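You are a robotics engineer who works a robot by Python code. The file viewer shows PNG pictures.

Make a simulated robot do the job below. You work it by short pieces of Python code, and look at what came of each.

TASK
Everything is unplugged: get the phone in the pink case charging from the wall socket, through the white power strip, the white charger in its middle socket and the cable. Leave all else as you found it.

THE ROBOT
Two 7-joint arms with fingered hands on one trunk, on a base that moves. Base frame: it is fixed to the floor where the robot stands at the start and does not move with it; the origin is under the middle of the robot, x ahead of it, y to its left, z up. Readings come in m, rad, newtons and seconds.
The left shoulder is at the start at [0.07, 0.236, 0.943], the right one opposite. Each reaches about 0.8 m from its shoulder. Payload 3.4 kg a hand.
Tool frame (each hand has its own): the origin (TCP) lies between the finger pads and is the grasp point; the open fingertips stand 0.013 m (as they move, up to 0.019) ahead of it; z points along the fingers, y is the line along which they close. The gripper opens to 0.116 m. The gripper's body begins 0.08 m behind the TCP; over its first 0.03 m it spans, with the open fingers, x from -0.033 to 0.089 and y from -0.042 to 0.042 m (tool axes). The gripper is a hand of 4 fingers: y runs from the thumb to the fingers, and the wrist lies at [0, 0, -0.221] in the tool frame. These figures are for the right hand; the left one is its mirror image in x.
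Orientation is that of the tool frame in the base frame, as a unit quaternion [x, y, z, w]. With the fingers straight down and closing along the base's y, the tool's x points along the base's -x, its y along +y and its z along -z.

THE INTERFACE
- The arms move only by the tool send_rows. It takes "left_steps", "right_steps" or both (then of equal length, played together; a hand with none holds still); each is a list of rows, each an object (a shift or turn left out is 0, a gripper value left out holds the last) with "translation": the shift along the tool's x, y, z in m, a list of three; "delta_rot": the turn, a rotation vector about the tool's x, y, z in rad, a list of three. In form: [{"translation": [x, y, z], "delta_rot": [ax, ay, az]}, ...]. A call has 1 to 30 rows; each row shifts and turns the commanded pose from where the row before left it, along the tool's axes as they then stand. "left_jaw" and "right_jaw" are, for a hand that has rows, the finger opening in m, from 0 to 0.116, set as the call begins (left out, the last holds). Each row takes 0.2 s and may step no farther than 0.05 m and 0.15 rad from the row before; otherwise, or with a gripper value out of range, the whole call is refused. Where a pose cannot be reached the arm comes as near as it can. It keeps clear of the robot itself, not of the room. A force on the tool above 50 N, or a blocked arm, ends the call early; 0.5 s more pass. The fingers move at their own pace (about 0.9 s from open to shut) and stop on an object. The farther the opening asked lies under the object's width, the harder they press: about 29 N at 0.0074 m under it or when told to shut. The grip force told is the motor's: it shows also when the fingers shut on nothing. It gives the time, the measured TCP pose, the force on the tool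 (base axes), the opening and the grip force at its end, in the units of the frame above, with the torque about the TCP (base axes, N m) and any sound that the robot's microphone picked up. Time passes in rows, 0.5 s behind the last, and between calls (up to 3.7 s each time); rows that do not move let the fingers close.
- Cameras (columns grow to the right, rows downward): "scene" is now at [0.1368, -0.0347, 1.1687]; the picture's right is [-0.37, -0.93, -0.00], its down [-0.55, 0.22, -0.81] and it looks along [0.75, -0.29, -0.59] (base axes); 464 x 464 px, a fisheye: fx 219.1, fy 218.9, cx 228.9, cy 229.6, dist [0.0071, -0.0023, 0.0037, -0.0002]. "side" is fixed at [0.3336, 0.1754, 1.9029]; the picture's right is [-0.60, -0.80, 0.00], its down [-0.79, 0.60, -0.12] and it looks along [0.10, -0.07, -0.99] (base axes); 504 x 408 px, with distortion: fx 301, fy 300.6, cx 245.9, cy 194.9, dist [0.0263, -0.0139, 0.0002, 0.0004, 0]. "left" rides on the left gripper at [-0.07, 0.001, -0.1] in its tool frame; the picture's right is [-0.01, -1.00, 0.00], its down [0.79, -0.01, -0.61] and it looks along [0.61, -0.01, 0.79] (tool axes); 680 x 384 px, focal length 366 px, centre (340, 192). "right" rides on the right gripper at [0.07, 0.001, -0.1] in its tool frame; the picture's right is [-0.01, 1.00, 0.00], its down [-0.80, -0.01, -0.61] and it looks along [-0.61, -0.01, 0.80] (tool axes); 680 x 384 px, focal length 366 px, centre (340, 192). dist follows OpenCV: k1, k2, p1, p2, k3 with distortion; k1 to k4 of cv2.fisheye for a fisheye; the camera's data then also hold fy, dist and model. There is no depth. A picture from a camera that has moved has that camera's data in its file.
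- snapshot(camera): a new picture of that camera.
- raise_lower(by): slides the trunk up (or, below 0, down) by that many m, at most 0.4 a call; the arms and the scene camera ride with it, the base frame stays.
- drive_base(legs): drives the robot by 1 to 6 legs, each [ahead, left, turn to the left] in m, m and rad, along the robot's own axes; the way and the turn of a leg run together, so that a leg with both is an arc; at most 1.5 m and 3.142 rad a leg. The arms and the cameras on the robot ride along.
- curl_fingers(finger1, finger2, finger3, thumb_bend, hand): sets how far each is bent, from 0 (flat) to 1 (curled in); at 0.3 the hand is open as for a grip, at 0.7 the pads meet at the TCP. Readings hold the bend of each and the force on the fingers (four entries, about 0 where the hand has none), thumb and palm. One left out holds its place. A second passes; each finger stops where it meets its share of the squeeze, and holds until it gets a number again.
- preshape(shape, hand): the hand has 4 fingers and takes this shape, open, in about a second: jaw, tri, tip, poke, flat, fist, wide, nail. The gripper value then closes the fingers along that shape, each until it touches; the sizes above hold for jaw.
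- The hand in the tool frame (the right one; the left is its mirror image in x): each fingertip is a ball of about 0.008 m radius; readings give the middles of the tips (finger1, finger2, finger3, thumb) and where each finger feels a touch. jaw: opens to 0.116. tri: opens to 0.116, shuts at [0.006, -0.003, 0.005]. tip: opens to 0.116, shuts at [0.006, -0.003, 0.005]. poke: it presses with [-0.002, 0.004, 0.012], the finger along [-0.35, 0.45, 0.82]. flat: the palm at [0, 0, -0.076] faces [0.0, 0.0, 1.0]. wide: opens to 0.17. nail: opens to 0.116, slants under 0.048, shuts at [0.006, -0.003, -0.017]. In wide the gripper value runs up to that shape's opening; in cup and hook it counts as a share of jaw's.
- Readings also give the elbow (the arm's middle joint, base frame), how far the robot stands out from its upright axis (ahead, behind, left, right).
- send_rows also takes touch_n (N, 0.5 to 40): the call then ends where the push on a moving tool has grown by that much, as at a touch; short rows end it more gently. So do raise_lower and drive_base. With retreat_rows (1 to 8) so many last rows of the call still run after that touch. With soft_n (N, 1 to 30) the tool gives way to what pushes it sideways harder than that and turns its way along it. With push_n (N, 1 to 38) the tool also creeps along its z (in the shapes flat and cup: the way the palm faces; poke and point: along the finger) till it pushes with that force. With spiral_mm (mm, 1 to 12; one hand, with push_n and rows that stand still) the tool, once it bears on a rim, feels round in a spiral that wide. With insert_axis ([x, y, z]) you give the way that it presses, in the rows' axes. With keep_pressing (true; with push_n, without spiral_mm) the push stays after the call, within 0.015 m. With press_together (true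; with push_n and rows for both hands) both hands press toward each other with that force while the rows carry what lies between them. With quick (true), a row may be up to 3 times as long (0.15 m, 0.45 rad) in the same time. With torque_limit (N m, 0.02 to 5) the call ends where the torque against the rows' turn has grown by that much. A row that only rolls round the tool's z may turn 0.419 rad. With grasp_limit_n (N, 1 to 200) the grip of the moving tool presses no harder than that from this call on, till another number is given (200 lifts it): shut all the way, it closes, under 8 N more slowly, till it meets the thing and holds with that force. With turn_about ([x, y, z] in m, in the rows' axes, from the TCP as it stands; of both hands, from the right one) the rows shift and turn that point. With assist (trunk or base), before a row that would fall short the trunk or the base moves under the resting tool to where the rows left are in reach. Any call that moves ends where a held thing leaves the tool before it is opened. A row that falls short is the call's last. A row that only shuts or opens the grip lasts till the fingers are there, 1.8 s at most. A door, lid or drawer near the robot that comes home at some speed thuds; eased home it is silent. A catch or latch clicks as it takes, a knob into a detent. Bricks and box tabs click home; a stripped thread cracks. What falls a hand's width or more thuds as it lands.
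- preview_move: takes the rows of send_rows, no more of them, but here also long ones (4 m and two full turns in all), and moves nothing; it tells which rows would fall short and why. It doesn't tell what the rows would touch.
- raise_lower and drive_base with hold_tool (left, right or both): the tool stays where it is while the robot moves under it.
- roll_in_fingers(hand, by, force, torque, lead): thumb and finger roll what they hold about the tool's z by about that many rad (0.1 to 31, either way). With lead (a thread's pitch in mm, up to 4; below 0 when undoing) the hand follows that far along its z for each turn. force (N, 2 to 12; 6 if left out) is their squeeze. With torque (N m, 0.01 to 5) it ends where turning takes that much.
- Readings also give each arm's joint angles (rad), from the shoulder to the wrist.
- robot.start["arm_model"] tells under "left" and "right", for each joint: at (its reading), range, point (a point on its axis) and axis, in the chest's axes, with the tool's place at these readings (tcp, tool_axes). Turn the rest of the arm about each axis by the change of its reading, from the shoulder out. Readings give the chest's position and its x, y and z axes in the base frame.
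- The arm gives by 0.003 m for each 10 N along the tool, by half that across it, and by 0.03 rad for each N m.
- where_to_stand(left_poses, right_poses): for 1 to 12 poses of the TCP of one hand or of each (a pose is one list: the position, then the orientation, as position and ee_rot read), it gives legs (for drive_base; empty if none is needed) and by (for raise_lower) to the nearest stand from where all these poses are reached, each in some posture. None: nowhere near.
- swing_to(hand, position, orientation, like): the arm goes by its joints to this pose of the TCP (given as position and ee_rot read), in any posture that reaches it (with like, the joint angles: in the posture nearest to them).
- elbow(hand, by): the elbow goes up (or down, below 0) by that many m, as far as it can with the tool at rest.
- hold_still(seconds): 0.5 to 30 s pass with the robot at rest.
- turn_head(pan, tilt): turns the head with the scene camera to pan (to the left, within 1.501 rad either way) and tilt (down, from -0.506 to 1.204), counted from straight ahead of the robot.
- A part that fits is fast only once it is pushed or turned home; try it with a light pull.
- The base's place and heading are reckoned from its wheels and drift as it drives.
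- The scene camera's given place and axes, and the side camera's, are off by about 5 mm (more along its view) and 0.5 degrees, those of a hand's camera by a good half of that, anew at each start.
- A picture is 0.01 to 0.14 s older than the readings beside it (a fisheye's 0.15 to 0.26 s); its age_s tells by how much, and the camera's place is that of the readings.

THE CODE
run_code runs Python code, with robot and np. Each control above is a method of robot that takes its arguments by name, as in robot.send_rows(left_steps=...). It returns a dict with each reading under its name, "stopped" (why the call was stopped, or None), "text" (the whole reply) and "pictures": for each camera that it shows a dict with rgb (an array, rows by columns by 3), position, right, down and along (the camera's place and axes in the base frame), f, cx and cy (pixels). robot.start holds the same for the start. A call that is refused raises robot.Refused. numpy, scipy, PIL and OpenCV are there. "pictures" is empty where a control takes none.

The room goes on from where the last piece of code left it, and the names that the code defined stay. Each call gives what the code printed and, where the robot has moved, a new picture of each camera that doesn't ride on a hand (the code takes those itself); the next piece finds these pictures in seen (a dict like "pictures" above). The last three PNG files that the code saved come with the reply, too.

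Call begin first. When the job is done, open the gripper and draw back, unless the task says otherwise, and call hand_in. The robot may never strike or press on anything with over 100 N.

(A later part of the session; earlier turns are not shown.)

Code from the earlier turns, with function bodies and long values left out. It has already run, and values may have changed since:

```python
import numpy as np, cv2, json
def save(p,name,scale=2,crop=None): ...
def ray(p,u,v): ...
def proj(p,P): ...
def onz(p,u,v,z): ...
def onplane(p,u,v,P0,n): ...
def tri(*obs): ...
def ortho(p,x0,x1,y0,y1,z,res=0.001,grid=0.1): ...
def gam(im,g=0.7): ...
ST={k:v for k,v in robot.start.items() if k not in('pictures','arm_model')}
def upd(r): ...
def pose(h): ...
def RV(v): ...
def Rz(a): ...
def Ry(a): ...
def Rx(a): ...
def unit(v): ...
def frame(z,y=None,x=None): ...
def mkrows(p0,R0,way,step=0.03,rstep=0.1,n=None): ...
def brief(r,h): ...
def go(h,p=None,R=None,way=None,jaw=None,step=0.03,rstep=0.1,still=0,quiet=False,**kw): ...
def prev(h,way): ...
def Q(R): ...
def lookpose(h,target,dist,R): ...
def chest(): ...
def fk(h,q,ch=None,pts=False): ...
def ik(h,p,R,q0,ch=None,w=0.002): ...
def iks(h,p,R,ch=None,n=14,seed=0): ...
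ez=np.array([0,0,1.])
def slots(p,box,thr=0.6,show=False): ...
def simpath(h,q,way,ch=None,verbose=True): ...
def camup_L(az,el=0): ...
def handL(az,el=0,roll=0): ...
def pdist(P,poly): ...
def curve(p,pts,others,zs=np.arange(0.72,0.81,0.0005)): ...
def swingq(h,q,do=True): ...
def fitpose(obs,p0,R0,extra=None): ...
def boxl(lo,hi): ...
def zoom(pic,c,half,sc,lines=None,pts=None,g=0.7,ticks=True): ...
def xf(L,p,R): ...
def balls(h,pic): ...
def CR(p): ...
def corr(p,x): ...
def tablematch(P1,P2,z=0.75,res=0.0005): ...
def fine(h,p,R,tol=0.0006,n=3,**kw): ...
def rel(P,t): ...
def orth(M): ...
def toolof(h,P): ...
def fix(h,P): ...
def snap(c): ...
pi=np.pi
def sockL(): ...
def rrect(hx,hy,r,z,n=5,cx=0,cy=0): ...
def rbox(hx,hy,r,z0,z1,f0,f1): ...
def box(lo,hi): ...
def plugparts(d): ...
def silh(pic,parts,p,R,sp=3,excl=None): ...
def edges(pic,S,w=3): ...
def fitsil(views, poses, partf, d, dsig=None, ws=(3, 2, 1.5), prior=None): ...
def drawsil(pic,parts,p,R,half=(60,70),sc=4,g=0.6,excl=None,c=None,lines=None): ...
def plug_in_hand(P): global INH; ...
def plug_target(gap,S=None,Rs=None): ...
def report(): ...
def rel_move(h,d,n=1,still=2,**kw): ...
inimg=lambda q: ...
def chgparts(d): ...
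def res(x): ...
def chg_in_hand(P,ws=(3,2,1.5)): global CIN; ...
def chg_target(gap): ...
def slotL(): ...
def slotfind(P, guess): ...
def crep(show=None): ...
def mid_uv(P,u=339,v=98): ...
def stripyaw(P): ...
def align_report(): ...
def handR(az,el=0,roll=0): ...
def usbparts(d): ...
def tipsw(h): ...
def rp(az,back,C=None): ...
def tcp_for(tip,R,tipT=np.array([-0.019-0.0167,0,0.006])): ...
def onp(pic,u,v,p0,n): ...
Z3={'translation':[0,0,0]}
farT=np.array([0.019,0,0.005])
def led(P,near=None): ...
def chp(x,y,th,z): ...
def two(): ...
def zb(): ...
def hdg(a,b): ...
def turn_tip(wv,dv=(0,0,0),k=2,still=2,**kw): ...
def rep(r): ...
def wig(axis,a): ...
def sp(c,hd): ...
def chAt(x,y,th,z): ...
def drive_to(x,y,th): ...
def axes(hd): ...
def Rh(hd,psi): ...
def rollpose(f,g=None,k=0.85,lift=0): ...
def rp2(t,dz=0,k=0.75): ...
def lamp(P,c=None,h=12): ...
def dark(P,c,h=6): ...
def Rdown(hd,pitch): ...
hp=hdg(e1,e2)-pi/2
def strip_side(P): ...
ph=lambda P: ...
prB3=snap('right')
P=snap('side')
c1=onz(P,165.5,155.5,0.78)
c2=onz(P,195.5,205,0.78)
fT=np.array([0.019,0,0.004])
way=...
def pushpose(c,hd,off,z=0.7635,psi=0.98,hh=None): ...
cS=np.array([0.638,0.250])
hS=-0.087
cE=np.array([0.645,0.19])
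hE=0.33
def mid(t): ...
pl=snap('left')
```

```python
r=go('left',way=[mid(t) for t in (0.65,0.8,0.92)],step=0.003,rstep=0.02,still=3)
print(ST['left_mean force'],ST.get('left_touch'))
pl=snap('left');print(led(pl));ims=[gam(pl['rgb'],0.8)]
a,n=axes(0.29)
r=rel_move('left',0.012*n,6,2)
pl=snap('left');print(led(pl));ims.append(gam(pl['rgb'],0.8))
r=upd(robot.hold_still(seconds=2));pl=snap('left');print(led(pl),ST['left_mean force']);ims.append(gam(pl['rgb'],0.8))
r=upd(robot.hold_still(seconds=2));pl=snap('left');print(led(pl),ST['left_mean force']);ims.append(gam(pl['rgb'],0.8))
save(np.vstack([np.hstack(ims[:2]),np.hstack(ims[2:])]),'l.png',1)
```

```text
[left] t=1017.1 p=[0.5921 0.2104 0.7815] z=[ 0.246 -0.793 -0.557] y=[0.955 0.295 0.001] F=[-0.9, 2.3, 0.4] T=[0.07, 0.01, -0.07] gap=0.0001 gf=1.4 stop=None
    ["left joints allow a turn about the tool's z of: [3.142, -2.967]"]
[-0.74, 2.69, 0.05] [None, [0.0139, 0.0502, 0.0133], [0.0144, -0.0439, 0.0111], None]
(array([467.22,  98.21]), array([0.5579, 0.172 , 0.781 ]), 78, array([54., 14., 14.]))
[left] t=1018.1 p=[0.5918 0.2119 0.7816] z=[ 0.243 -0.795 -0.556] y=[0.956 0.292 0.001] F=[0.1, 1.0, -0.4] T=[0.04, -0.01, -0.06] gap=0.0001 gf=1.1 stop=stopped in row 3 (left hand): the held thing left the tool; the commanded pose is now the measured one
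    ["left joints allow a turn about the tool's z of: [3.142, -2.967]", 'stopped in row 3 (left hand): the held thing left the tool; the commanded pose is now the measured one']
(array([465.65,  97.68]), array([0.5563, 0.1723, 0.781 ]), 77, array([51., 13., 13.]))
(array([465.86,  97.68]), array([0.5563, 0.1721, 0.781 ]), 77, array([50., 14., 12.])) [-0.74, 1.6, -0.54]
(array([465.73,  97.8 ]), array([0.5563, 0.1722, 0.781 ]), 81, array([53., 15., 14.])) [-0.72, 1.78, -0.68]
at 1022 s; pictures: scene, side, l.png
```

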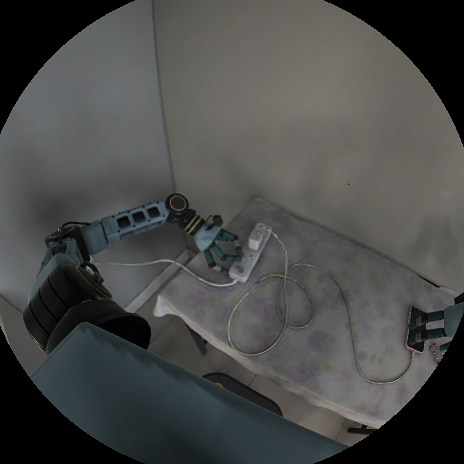

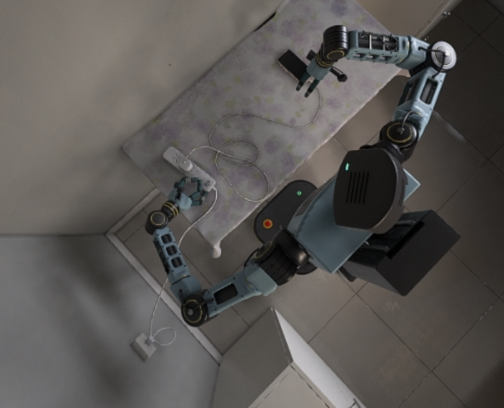

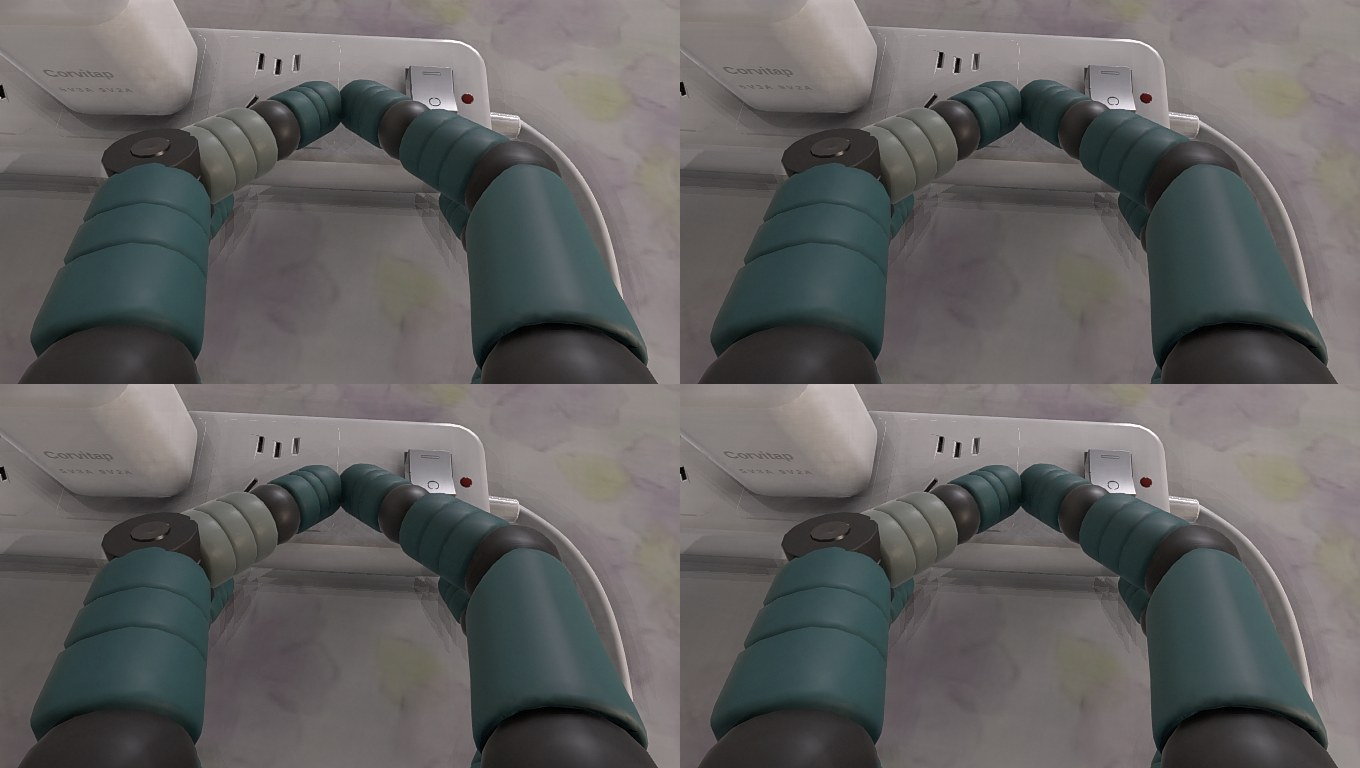

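```python
for i in range(8):
    p,R=pose('left')
    r=upd(robot.send_rows(left_steps=[{'translation':(R.T@(0.0012*n-0.0005*a)).tolist(),'delta_rot':(R.T@np.array([0,0,-0.007])).tolist()}]*4+[Z3]*3))
    pl=snap('left');L=led(pl)
    print(i,pose('left')[0],ST['left_mean force'],ST['left_finger forces'],L[0],L[1],r['stopped'])
    if i>0 and np.linalg.norm(L[1]-Lp)<0.0012 and np.linalg.norm(ST['left_mean force'][:2])<0.7:break
    Lp=L[1]
save(gam(pl['rgb'],0.8),'l.png',1.5)
```

```text
0 [0.5876 0.2144 0.7814] [-0.43, 0.55, 0.28] [0.1, 0.0, 0.8, 0.1, 0.0, 0.0] [450.89 102.4 ] [0.5569 0.1805 0.781 ] None
Traceback (most recent call last):
  File "code269", line 6, in <module>
    print(i,pose('left')[0],ST['left_mean force'],ST['left_finger forces'],L[0],L[1],r['stopped'])
                                                                           ~^^^
TypeError: 'NoneType' object is not subscriptable
at 1025 s; pictures: scene, side
```

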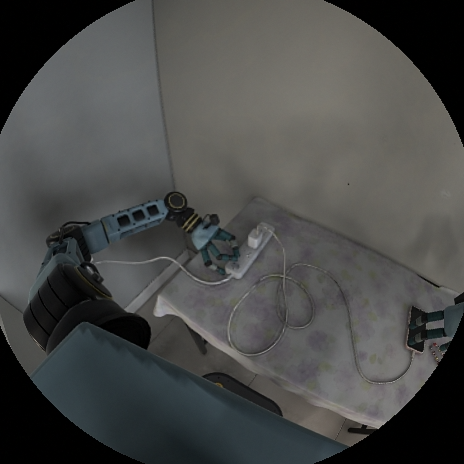

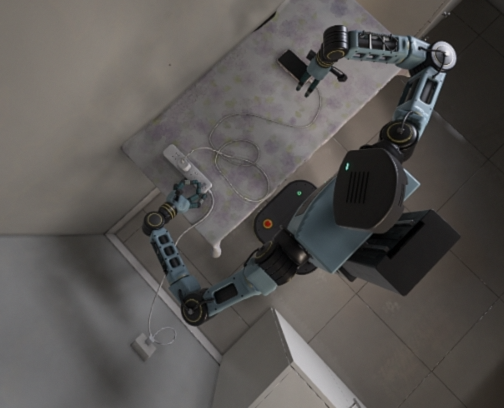

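```python
print(pose('left')[0],ST['left_mean force'],ST['left_finger forces'],ST.get('left_touch'))
pl=snap('left');save(gam(pl['rgb'],0.8),'l.png',1.5)
P=snap('side');save(zoom(P,(195,190),(50,55),8),'s.png',1)
```

```text
[0.5856 0.219  0.7809] [-0.04, 0.58, 0.14] [0.1, 0.4, 0.0, 0.1, 0.1, 0.0] [None, [0.0143, 0.0494, 0.0129], None, None]
at 1025 s; pictures: l.png, s.png
```

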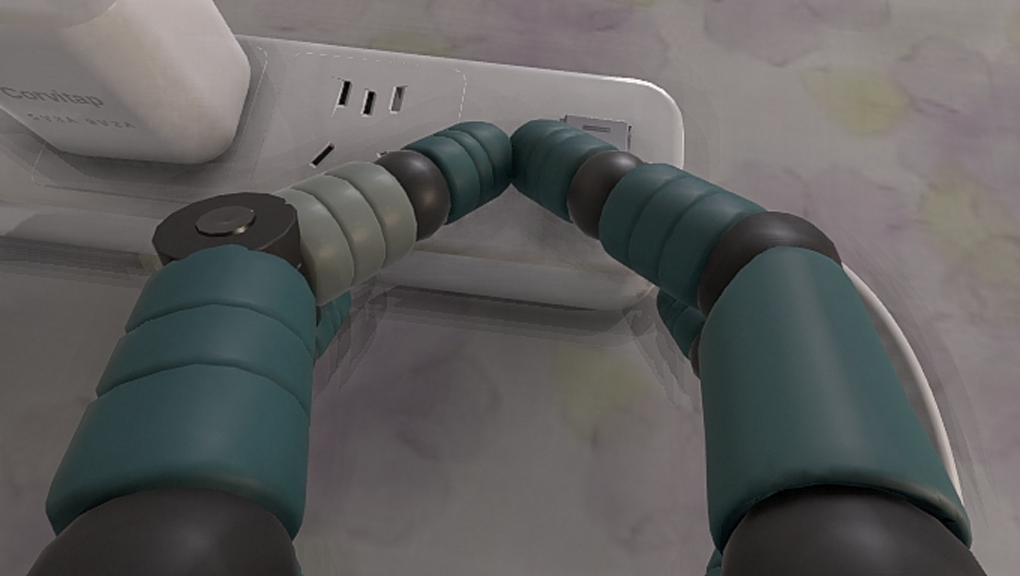

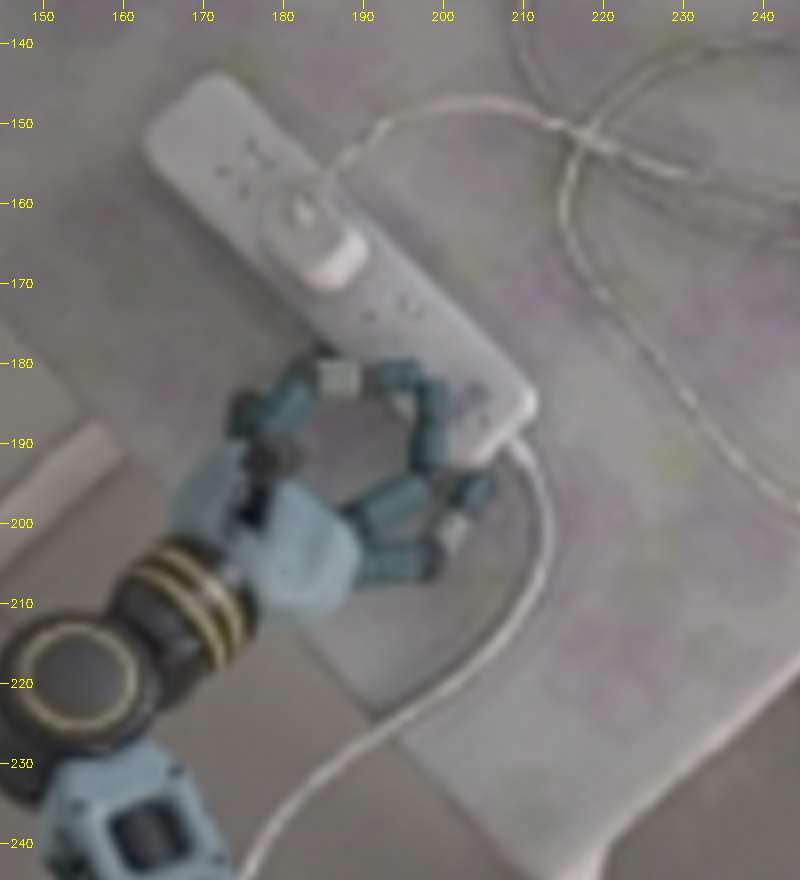

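```python
a,n=axes(0.2)
def slots(P):
    return onz(P,*dark(P,track[0],7),0.779)
for i in range(4):
    r=rel_move('left',0.007*n+0.0015*ez,5,3)
    print(ST['left_mean force'],ST['left_finger forces'],strip_side(snap('side')))
pl=snap('left');print(led(pl));save(gam(pl['rgb'],0.8),'l.png',1.5)
P=snap('side');save(zoom(P,(195,190),(50,55),8),'s.png',1)
```

```text
[left] t=1027.0 p=[0.5848 0.2252 0.7834] z=[ 0.202 -0.806 -0.556] y=[ 0.97   0.243 -0.001] F=[0.9, -0.8, 0.7] T=[0.01, 0.03, -0.02] gap=0.0001 gf=0.1 stop=None
    ["left joints allow a turn about the tool's z of: [3.142, -2.967]"]
[-0.29, -0.01, -0.04] [0.0, 0.1, 0.0, 0.0, 0.0, 0.0] (array([0.5684, 0.1898]), 0.064, 612)
[left] t=1028.7 p=[0.5829 0.2316 0.7839] z=[ 0.202 -0.806 -0.556] y=[ 0.97   0.243 -0.001] F=[-0.1, -0.2, 0.4] T=[-0.01, 0.0, -0.01] gap=0.0001 gf=0.1 stop=None
    ["left joints allow a turn about the tool's z of: [3.142, -3.142]"]
[0.3, -0.07, -0.1] [0.0, 0.0, 0.0, 0.0, 0.0, 0.0] (array([0.564 , 0.1888]), 0.098, 580)
[left] t=1030.4 p=[0.5823 0.2372 0.7858] z=[ 0.202 -0.806 -0.556] y=[ 0.97   0.243 -0.001] F=[0.8, 0.2, 0.4] T=[0.03, -0.03, -0.02] gap=0.0001 gf=0.0 stop=None
    ["left joints allow a turn about the tool's z of: [3.142, -3.142]"]
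[0.26, 0.16, -0.11] [0.0, 0.0, 0.0, 0.0, 0.0, 0.0] (array([0.568 , 0.1906]), 0.13, 609)
[left] t=1032.1 p=[0.5795 0.2456 0.7874] z=[ 0.202 -0.806 -0.556] y=[ 0.97   0.243 -0.001] F=[0.4, 0.4, -0.2] T=[0.03, -0.01, -0.03] gap=0.0001 gf=0.0 stop=None
    ["left joints allow a turn about the tool's z of: [3.142, -3.142]"]
[-0.05, -0.37, 0.13] [0.1, 0.0, 0.0, 0.1, 0.1, 0.1] (array([0.5764, 0.1929]), 0.225, 615)
(array([426.76,  81.8 ]), array([0.5568, 0.2008, 0.781 ]), 70, array([58., 17., 16.]))
at 1032 s; pictures: scene, side, l.png, s.png
```

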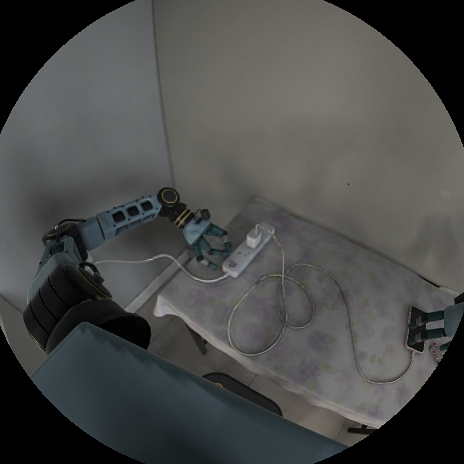

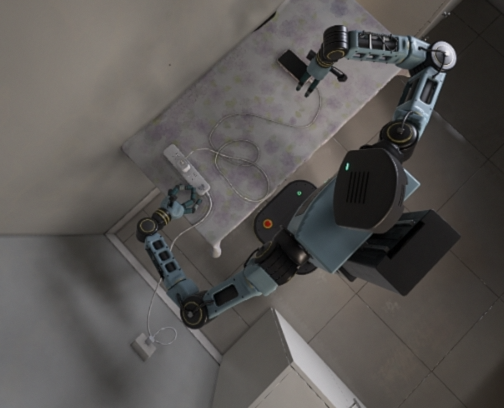

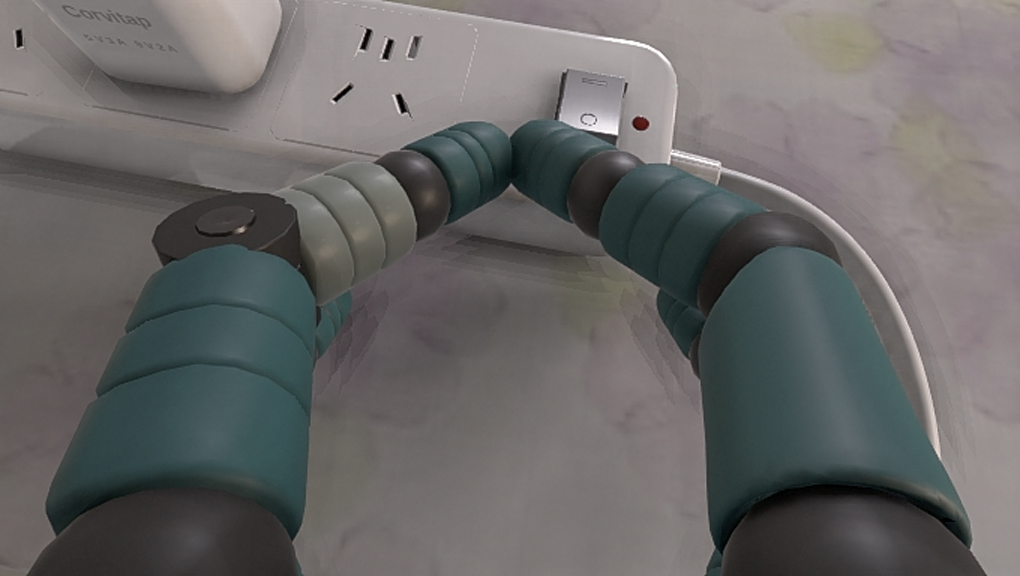

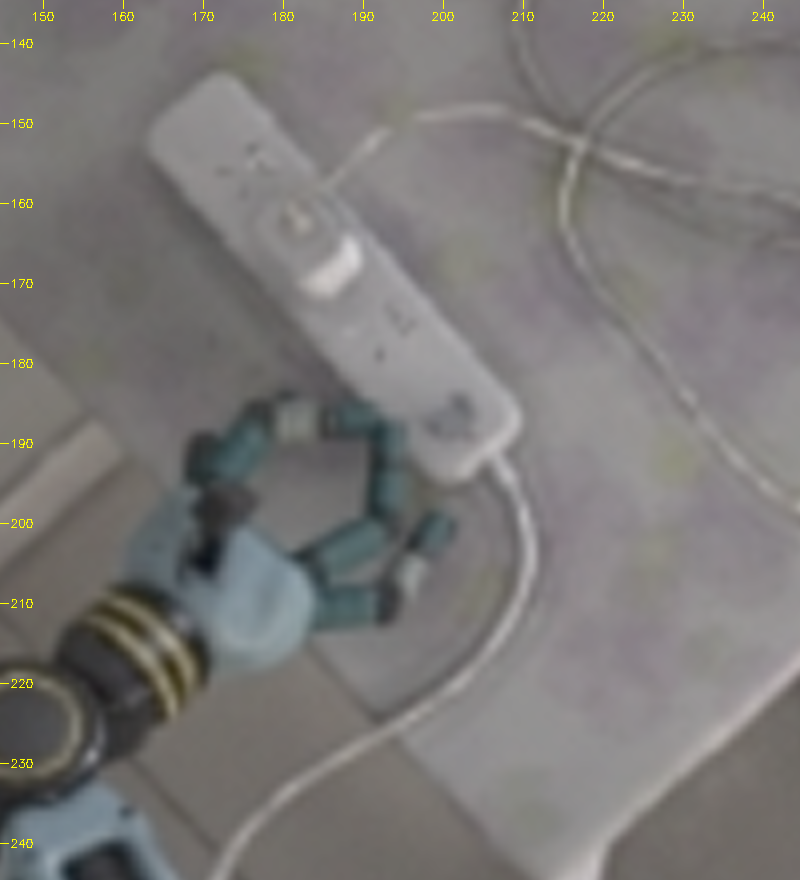

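```python
r=rel_move('left',0.02*n+0.03*ez,4,0)
r=go('left',np.array([0.60,0.30,0.88]),Rh(0.2,1.0),still=1)
r=upd(robot.curl_fingers(hand='left',finger1=0.35,thumb_bend=0.35,finger2=0.35,finger3=0.35))
pl=snap('left');print(led(pl));save(gam(pl['rgb'],0.8),'l.png',1.5)
port=np.array([0.662,-0.396,0.757])
Rside=Rdown(hp+pi/2,0.45)
ax_p,n_p=axes(hp)
way=[(np.array([0.64,-0.42,0.88]),Rdown(0.9,0.3)),(port-0.03*n_p-0.005*ax_p+0.05*ez,Rside)]
simpath('right',ST['right_joint angles'],way);prev('right',way)
```

```text
[left] t=1033.3 p=[0.5771 0.2662 0.8175] z=[ 0.202 -0.806 -0.556] y=[ 0.97   0.243 -0.001] F=[-0.3, 0.9, 0.4] T=[0.01, 0.02, 0.0] gap=0.0001 gf=0.1 stop=None
    ["left joints allow a turn about the tool's z of: [3.142, -3.142]"]
[left] t=1034.5 p=[0.6008 0.299  0.881 ] z=[ 0.167 -0.825 -0.54 ] y=[0.981 0.196 0.004] F=[-0.2, 0.5, -0.5] T=[0.04, 0.03, 0.03] gap=0.0001 gf=0.1 stop=None
    ["left joints allow a turn about the tool's z of: [3.142, -2.967]"]
(array([430.12, 109.59]), array([0.5572, 0.201 , 0.781 ]), 17, array([46., 14., 13.]))
[ 1.02  1.68 -1.01  2.01  1.76 -1.28 -2.02] margin 0.35 err 0.0001 elbow [ 0.32 -0.58  1.09]
[ 0.3   1.15 -0.17  1.58  1.6  -1.67 -2.98] margin 0.02 err 0.0083 elbow [ 0.37 -0.55  0.98]
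6 every row is in reach
right fingertips at the last pose, as now bent (base frame): [[0.61, -0.448, 0.794], [0.605, -0.414, 0.811], [0.711, -0.4, 0.81], [0.715, -0.434, 0.795]]
at 1036 s; pictures: scene, side, l.png
```

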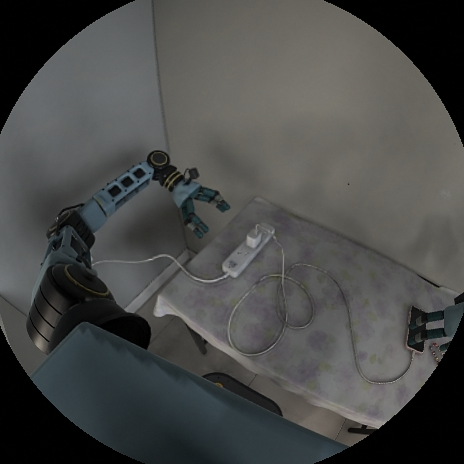

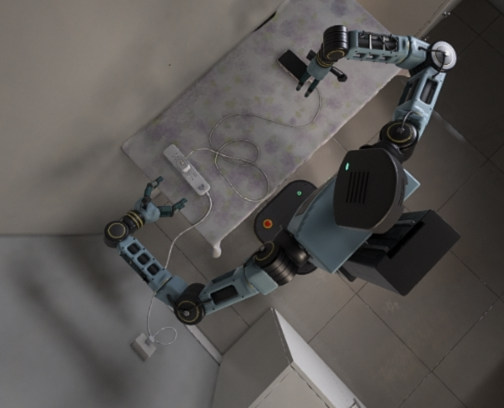

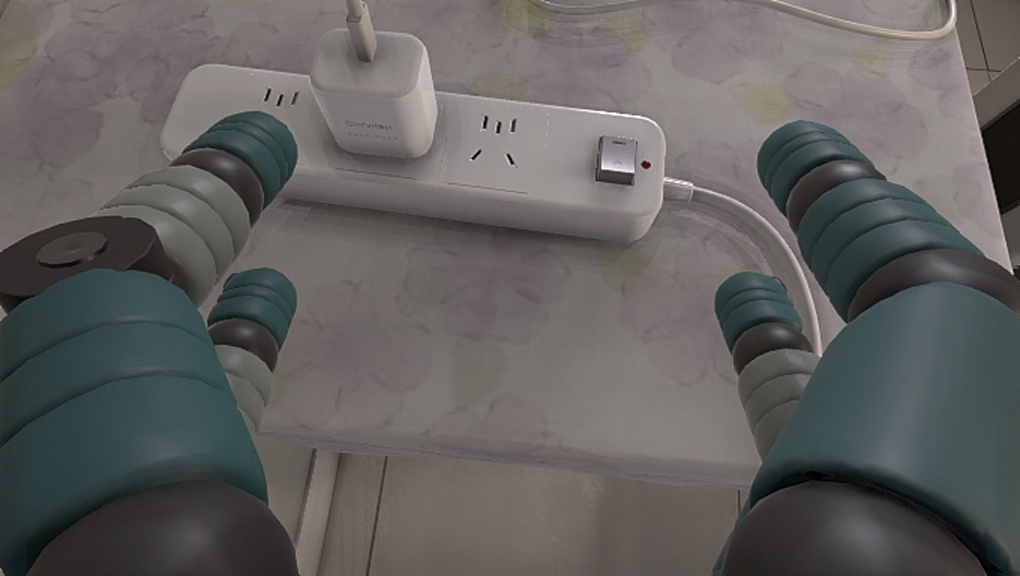

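```python
hv=1.45;av,nv=axes(hv);Rside=Rdown(hv,0.5)
way=[(np.array([0.64,-0.42,0.88]),Rdown(0.9,0.3)),(port-0.04*av-0.008*ax_p+0.04*ez,Rside)]
simpath('right',ST['right_joint angles'],way)
r=go('right',way=way,still=2);print(tipsw('right'))
prS=snap('right');c=proj(prS,port-0.01*ax_p)[0];print(c)
save(gam(prS['rgb'][::-1,::-1],0.8),'r0.png',1.5);save(zoom(prS,c,(55,40),10)[::-1,::-1],'r.png',1)
```

```text
[ 1.02  1.68 -1.01  2.01  1.76 -1.28 -2.02] margin 0.35 err 0.0001 elbow [ 0.32 -0.58  1.09]
[ 0.86  1.55 -1.12  1.65  2.05 -1.19 -2.96] margin 0.04 err 0.0001 elbow [ 0.34 -0.58  1.07]
[right] t=1038.9 p=[ 0.65   -0.4346  0.7955] z=[ 0.057  0.478 -0.876] y=[-0.993  0.118 -0.   ] F=[-0.6, 0.0, -0.3] T=[0.05, -0.01, -0.02] gap=0.089 gf=0.1 stop=None
    ["right joints allow a turn about the tool's z of: [5.934, 0.0]"]
[[ 0.5953 -0.4423  0.783 ]
 [ 0.5991 -0.4093  0.8012]
 [ 0.7054 -0.4221  0.8   ]
 [ 0.701  -0.455   0.7835]]
[342.0297 135.3055]
at 1039 s; pictures: scene, side, r0.png, r.png
```

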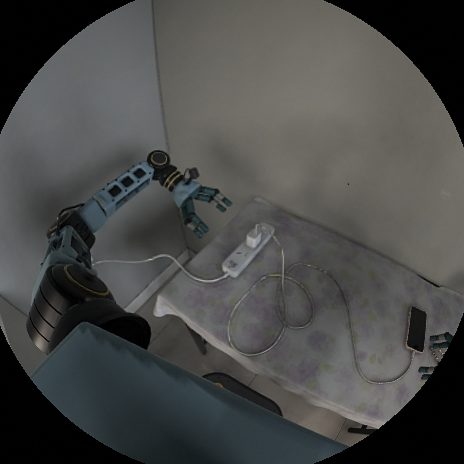

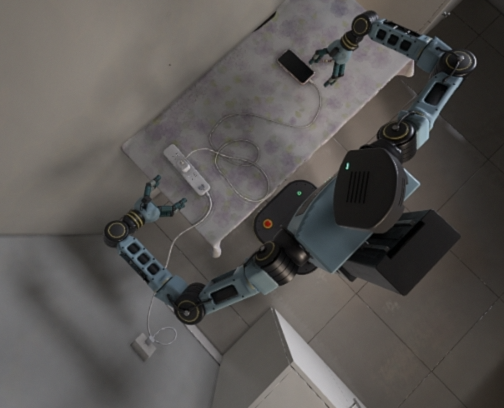

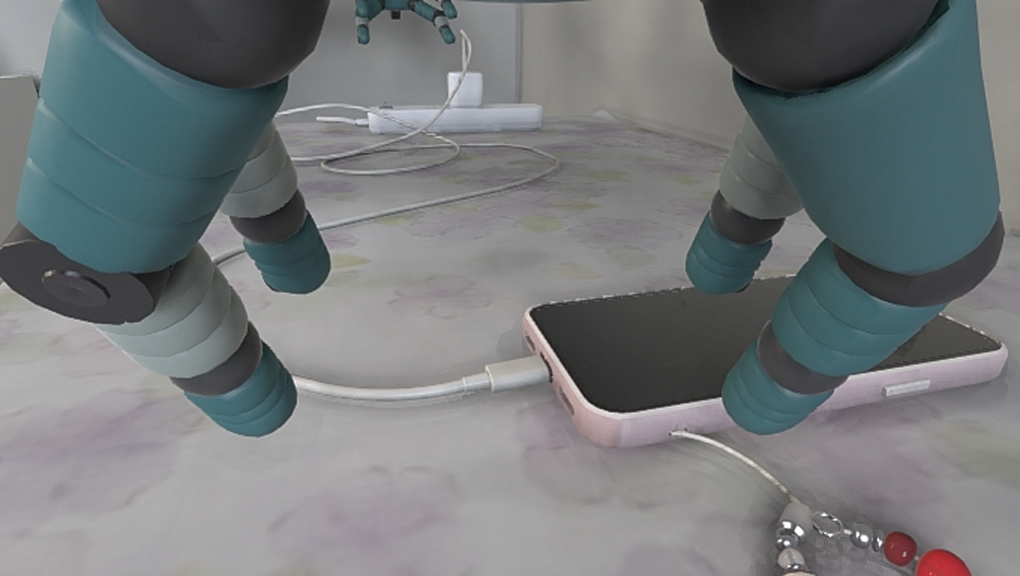

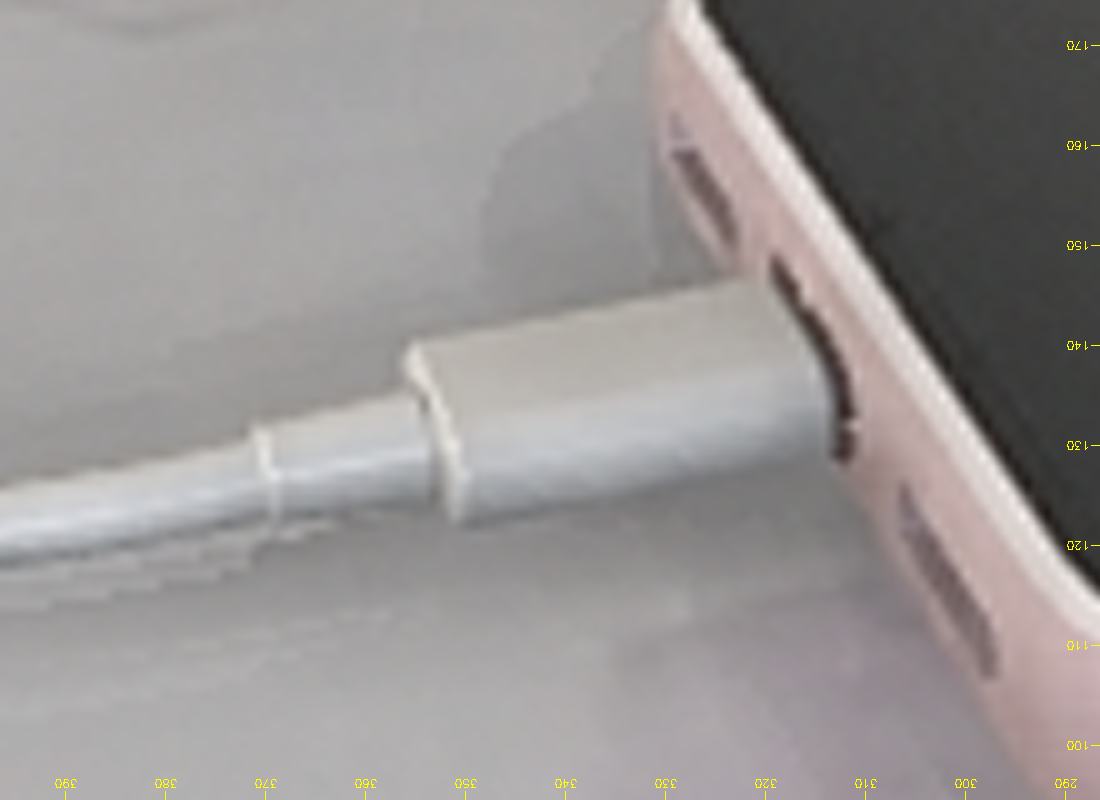

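```python
e1=onz(prB3,262,185.3,0.762);e2=onz(prB3,380,188.3,0.762);hp=hdg(e1,e2)-pi/2;ax_p,n_p=axes(hp);print(hp)
u1=onz(prB3,318.5,138.3,0.7603);u2=onz(prB3,318.5,177.5,0.7603);print(u1,u2)
# far top edge of the plug and near bottom edge in the side view, on vertical planes along the plug
for (a1_,b1_,off) in [((355.3,140),(322,146.8),0.005),((351,122.3),(314,129.5),-0.005)]:
    A=onplane(prS,*a1_,u1+off*n_p,n_p);B=onplane(prS,*b1_,u1+off*n_p,n_p);print(A,B,np.degrees(np.arcsin(unit(B-A)[2])))
# phone's near side bottom/top edge for reference
f=lambda x,y:(679-x/1.5,383-y/1.5)
A=onplane(prS,*f(625,413),u1-0.037*n_p,n_p);B=onplane(prS,*f(985,352),u1-0.037*n_p,n_p);print(A,B,np.degrees(np.arcsin(unit(B-A)[2])))
```

```text
0.12217845198254373
[ 0.6446 -0.3985  0.7603] [ 0.6624 -0.3962  0.7603]
[ 0.6462 -0.3932  0.7575] [ 0.6626 -0.3912  0.7588] 4.410562477759121
[ 0.6472 -0.4032  0.7542] [ 0.6648 -0.401   0.7551] 3.119191855981183
[ 0.6789 -0.4315  0.7639] [ 0.7967 -0.4171  0.7644] 0.2373153719018674
at 1039 s; pictures: none, as the robot has not moved
```

```python
way=[(pose('right')[0]+0.05*ez,Rside),(np.array([0.60,-0.27,0.90]),Rdown(0.4,0.1))]
simpath('right',ST['right_joint angles'],way)
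r=go('right',way=way)
way=[(np.array([0.60,0.31,0.94]),Rh(0.2,0.9)),(np.array([0.64,0.24,0.99]),handL(-1.0,-0.75))]
simpath('left',ST['left_joint angles'],way)
r=go('left',way=way);print(ST['left_joint angles'],ST['left_elbow'],tipsw('left')[:,2].min())
ch=chAt(0.213,-0.293,-0.036,1.08)
RL=handL(-1.25,-0.95);PL=np.array([0.765,-0.384,0.771])
print(ik('left',PL-RL@farT,RL,np.array(ST['left_joint angles']),ch))
print(ik('right',np.array([0.633,-0.399,0.745]),Rdown(hp,-0.03),np.array(ST['right_joint angles']),ch))
```

```text
[ 0.97  1.59 -1.09  1.69  2.05 -1.3  -2.89] margin 0.11 err 0.0 elbow [ 0.34 -0.58  1.08]
[ 1.13  1.14 -0.94  2.23  1.49 -1.78 -0.83] margin 0.11 err 0.0001 elbow [ 0.44 -0.53  1.04]
[right] t=1042.1 p=[ 0.5993 -0.2711  0.8978] z=[ 0.094  0.027 -0.995] y=[-0.382  0.924 -0.011] F=[0.3, 0.3, -0.1] T=[0.02, -0.01, -0.01] gap=0.089 gf=0.0 stop=None
    ["right joints allow a turn about the tool's z of: [3.84, -2.094]"]
[ 0.64  1.22 -0.38  1.44  2.15 -1.66  0.24] margin 0.35 err 0.0001 elbow [0.27 0.42 1.01]
[ 0.72  1.25 -0.38  1.82  1.94 -1.34  0.88] margin 0.35 err 0.0001 elbow [0.27 0.42 1.03]
[left] t=1044.1 p=[0.6417 0.2399 0.9881] z=[ 0.391 -0.616 -0.684] y=[ 0.843  0.538 -0.002] F=[-0.3, -0.3, 0.2] T=[0.02, 0.0, 0.04] gap=0.1019 gf=0.1 stop=None
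    ["left joints allow a turn about the tool's z of: [3.84, -2.094]"]
[0.747, 1.251, -0.396, 1.806, 1.95, -1.351, 0.883] [0.2743, 0.4238, 1.0227] 0.970418853263553
(array([ 0.9757,  0.179 , -1.0632,  1.2855,  1.0965, -1.1313,  1.227 ]), np.float64(4.334170377800849e-05))
(array([ 1.0381,  0.5727, -1.3203,  1.8145,  1.1572, -1.6377, -0.5538]), np.float64(2.261647366550626e-05))
at 1044 s; pictures: scene, side
```

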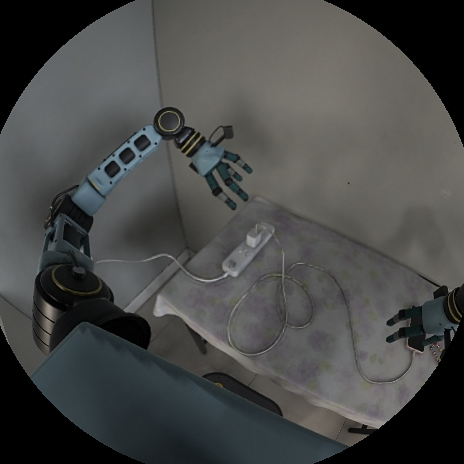

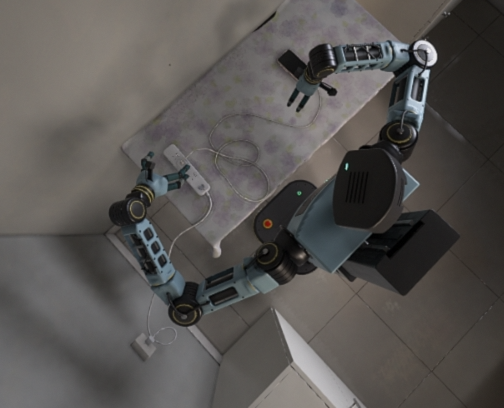

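```python
r=upd(robot.drive_base(legs=[drive_to(0.205,-0.285,-0.02)])); print(r['stopped'],ST['robot x, y, heading'],ST['chest position'])
brief(r,'left');brief(r,'right')
r=upd(robot.turn_head(pan=0.15,tilt=0.8))
r=upd(robot.preshape(shape='nail',hand='right'))
r=go('right',np.array([0.642,-0.398,0.80]),Rdown(hp,-0.03),jaw=0.022,still=2)
prA=snap('right');save(gam(prA['rgb'],0.8),'r.png',1.5);save(zoom(prA,(340,150),(60,50),8),'r2.png',1)
print(ST['right_fingertips'])
```

```text
None [0.1951, -0.2878, -0.01] [0.1951, -0.2867, 1.0757]
[left] t=1046.1 p=[ 0.6953 -0.0271  0.989 ] z=[ 0.303 -0.668 -0.68 ] y=[ 0.91   0.415 -0.002] F=[0.4, 0.1, 0.5] T=[0.02, -0.02, 0.01] gap=0.1019 gf=0.1 stop=None
[right] t=1046.1 p=[ 0.5864 -0.5279  0.8981] z=[ 0.097  0.017 -0.995] y=[-0.256  0.967 -0.009] F=[0.9, -0.5, 0.2] T=[-0.02, -0.02, -0.02] gap=0.089 gf=0.0 stop=None
[right] t=1050.1 p=[ 0.6438 -0.3967  0.7994] z=[-0.028 -0.006 -1.   ] y=[-0.12   0.993 -0.002] F=[-0.1, 0.2, 0.4] T=[-0.01, -0.02, -0.04] gap=0.0234 gf=0.0 stop=None
    ["right joints allow a turn about the tool's z of: [3.665, -2.443]"]
[[0.0192, 0.0196, -0.0176], [-0.0192, 0.0183, -0.0177], [-0.0192, -0.0204, -0.0172], [0.0189, -0.0195, -0.0178]]
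at 1050 s; pictures: scene, side, r.png, r2.png
```

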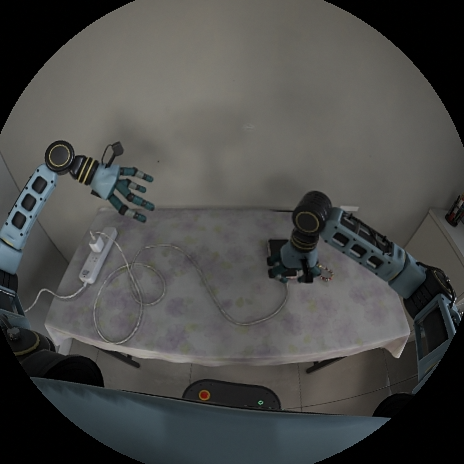

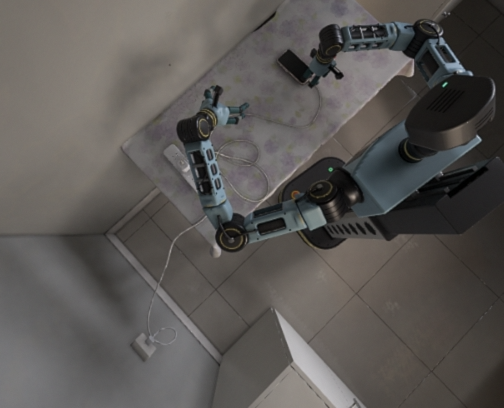

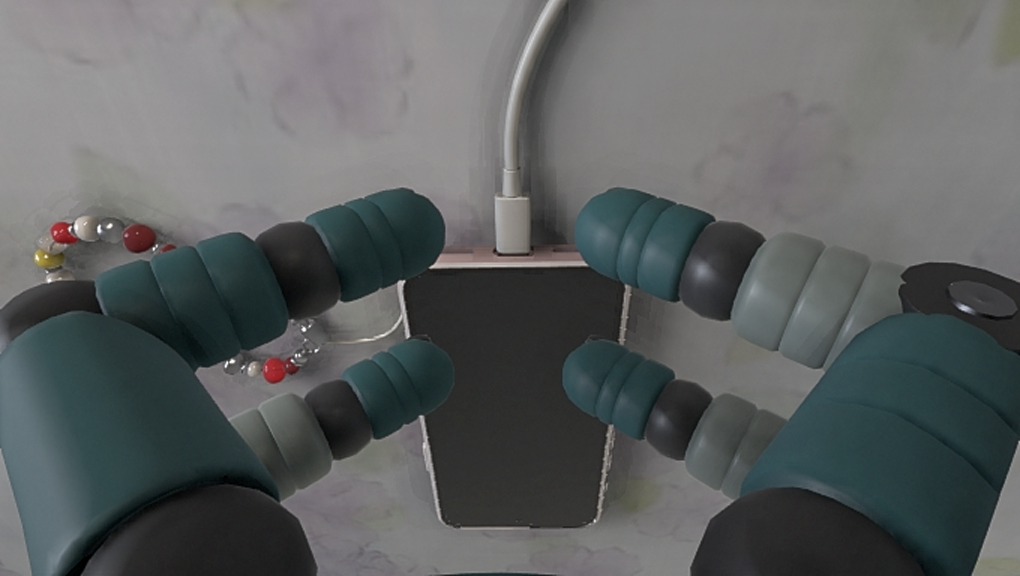

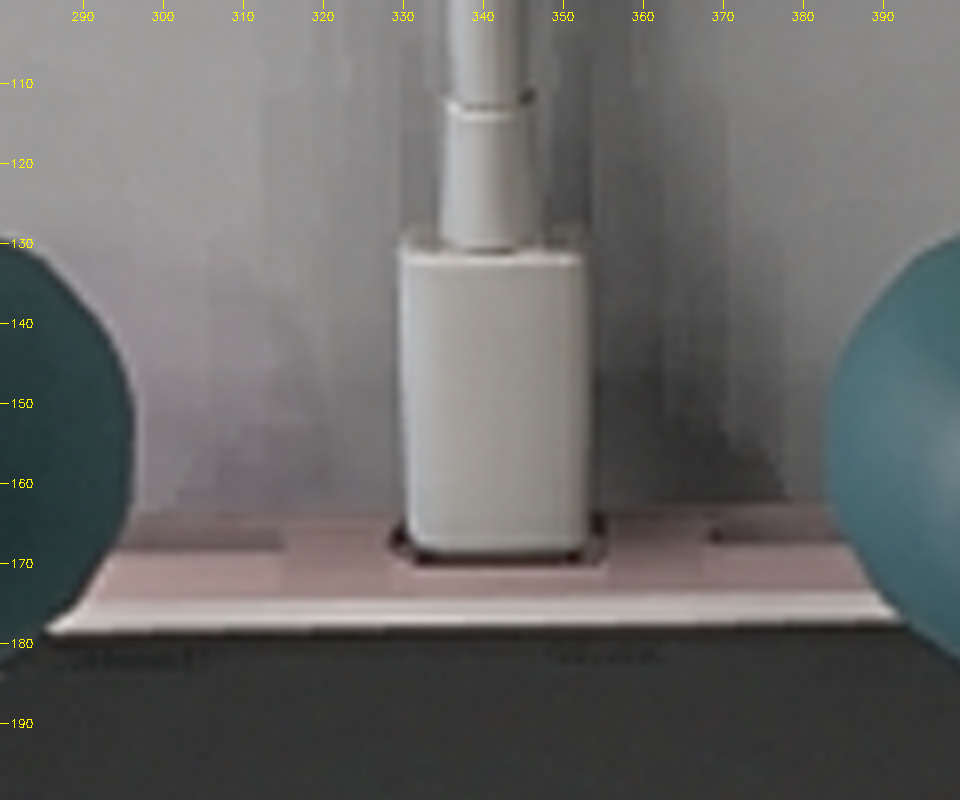

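```python
e1=onz(prA,295,178.5,0.762);e2=onz(prA,385,177.3,0.762);hp=hdg(e1,e2)-pi/2;ax_p,n_p=axes(hp);print(hp)
u1=onz(prA,341.2,132,0.759);u2=onz(prA,342,168.3,0.7598);print(u1,u2)
Rn=Rdown(hp,-0.03);Pp=u2-0.0115*ax_p;Pp[2]=0.7665;nT=np.array([-0.019,-0.0003,-0.0172])
r=go('right',Pp+0.012*ez-Rn@nT,Rn,step=0.015,still=1)
r=go('right',Pp-Rn@nT,Rn,step=0.004,still=2);print(tipsw('right'))
PL=u2+0.108*ax_p;PL[2]=0.785
way=[(np.array([0.74,-0.18,0.92]),handL(-1.25,-0.85)),(PL+0.04*ez-RL@farT,RL),(PL-RL@farT,RL)]
simpath('left',ST['left_joint angles'],way)
r=go('left',way=way[:2],jaw=0.0,grasp_limit_n=15);print(ST['left_elbow'],ST['left_fingertips'])
r=go('left',way=way[2:],step=0.01,still=2);print(tipsw('left'))
pr=snap('right');save(gam(pr['rgb'],0.8),'r.png',1.5);pl=snap('left');save(gam(pl['rgb'],0.8),'l.png',1.5)
```

```text
0.12880310757940094
[ 0.6466 -0.396   0.759 ] [ 0.6643 -0.3936  0.7598]
[right] t=1051.2 p=[ 0.6342 -0.3976  0.7629] z=[-0.032  0.002 -0.999] y=[-0.13   0.992  0.006] F=[0.4, 0.2, -0.1] T=[0.0, -0.01, 0.0] gap=0.0223 gf=0.1 stop=None
    ["right joints allow a turn about the tool's z of: [3.84, -2.443]"]
[right] t=1052.4 p=[ 0.633  -0.3986  0.7488] z=[-0.032 -0.008 -0.999] y=[-0.132  0.991 -0.004] F=[-0.2, 0.5, 0.3] T=[0.01, 0.0, 0.01] gap=0.0223 gf=0.0 stop=None
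    ["right joints allow a turn about the tool's z of: [3.84, -2.443]"]
[[ 0.6119 -0.3822  0.7667]
 [ 0.6503 -0.3774  0.7645]
 [ 0.6544 -0.4149  0.7658]
 [ 0.6174 -0.4203  0.7673]]
[ 0.97  0.74 -0.73  1.7   1.52 -1.37  1.05] margin 0.64 err 0.0 elbow [0.46 0.12 0.97]
[ 1.1   0.07 -0.98  1.13  1.13 -1.24  1.16] margin 0.47 err 0.0 elbow [ 0.52 -0.06  0.97]
[ 1.04  0.06 -0.99  1.09  1.1  -1.17  1.11] margin 0.46 err 0.0 elbow [ 0.51 -0.06  0.95]
[left] t=1056.6 p=[ 0.7786 -0.394   0.8414] z=[ 0.181 -0.551 -0.815] y=[0.951 0.31  0.002] F=[0.1, -0.3, 0.2] T=[0.0, 0.05, -0.03] gap=0.0 gf=13.7 stop=None
    ["left joints allow a turn about the tool's z of: [4.189, -1.92]"]
[0.5225, -0.0586, 0.9745] [[-0.0192, 0.007, 0.0048], [0.0191, 0.0048, 0.0058], [0.0184, -0.0085, 0.0048], [-0.0196, -0.0058, 0.0055]]
[left] t=1058.2 p=[ 0.7739 -0.3892  0.7992] z=[ 0.182 -0.555 -0.812] y=[ 0.948  0.317 -0.004] F=[-0.3, 0.5, 0.3] T=[-0.03, -0.04, -0.02] gap=0.0 gf=15.2 stop=None
    ["left joints allow a turn about the tool's z of: [4.189, -1.92]"]
[[ 0.7847 -0.4048  0.8062]
 [ 0.7732 -0.3756  0.7847]
 [ 0.7623 -0.3788  0.7852]
 [ 0.776  -0.4075  0.8072]]
at 1058 s; pictures: scene, side, r.png, l.png
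```

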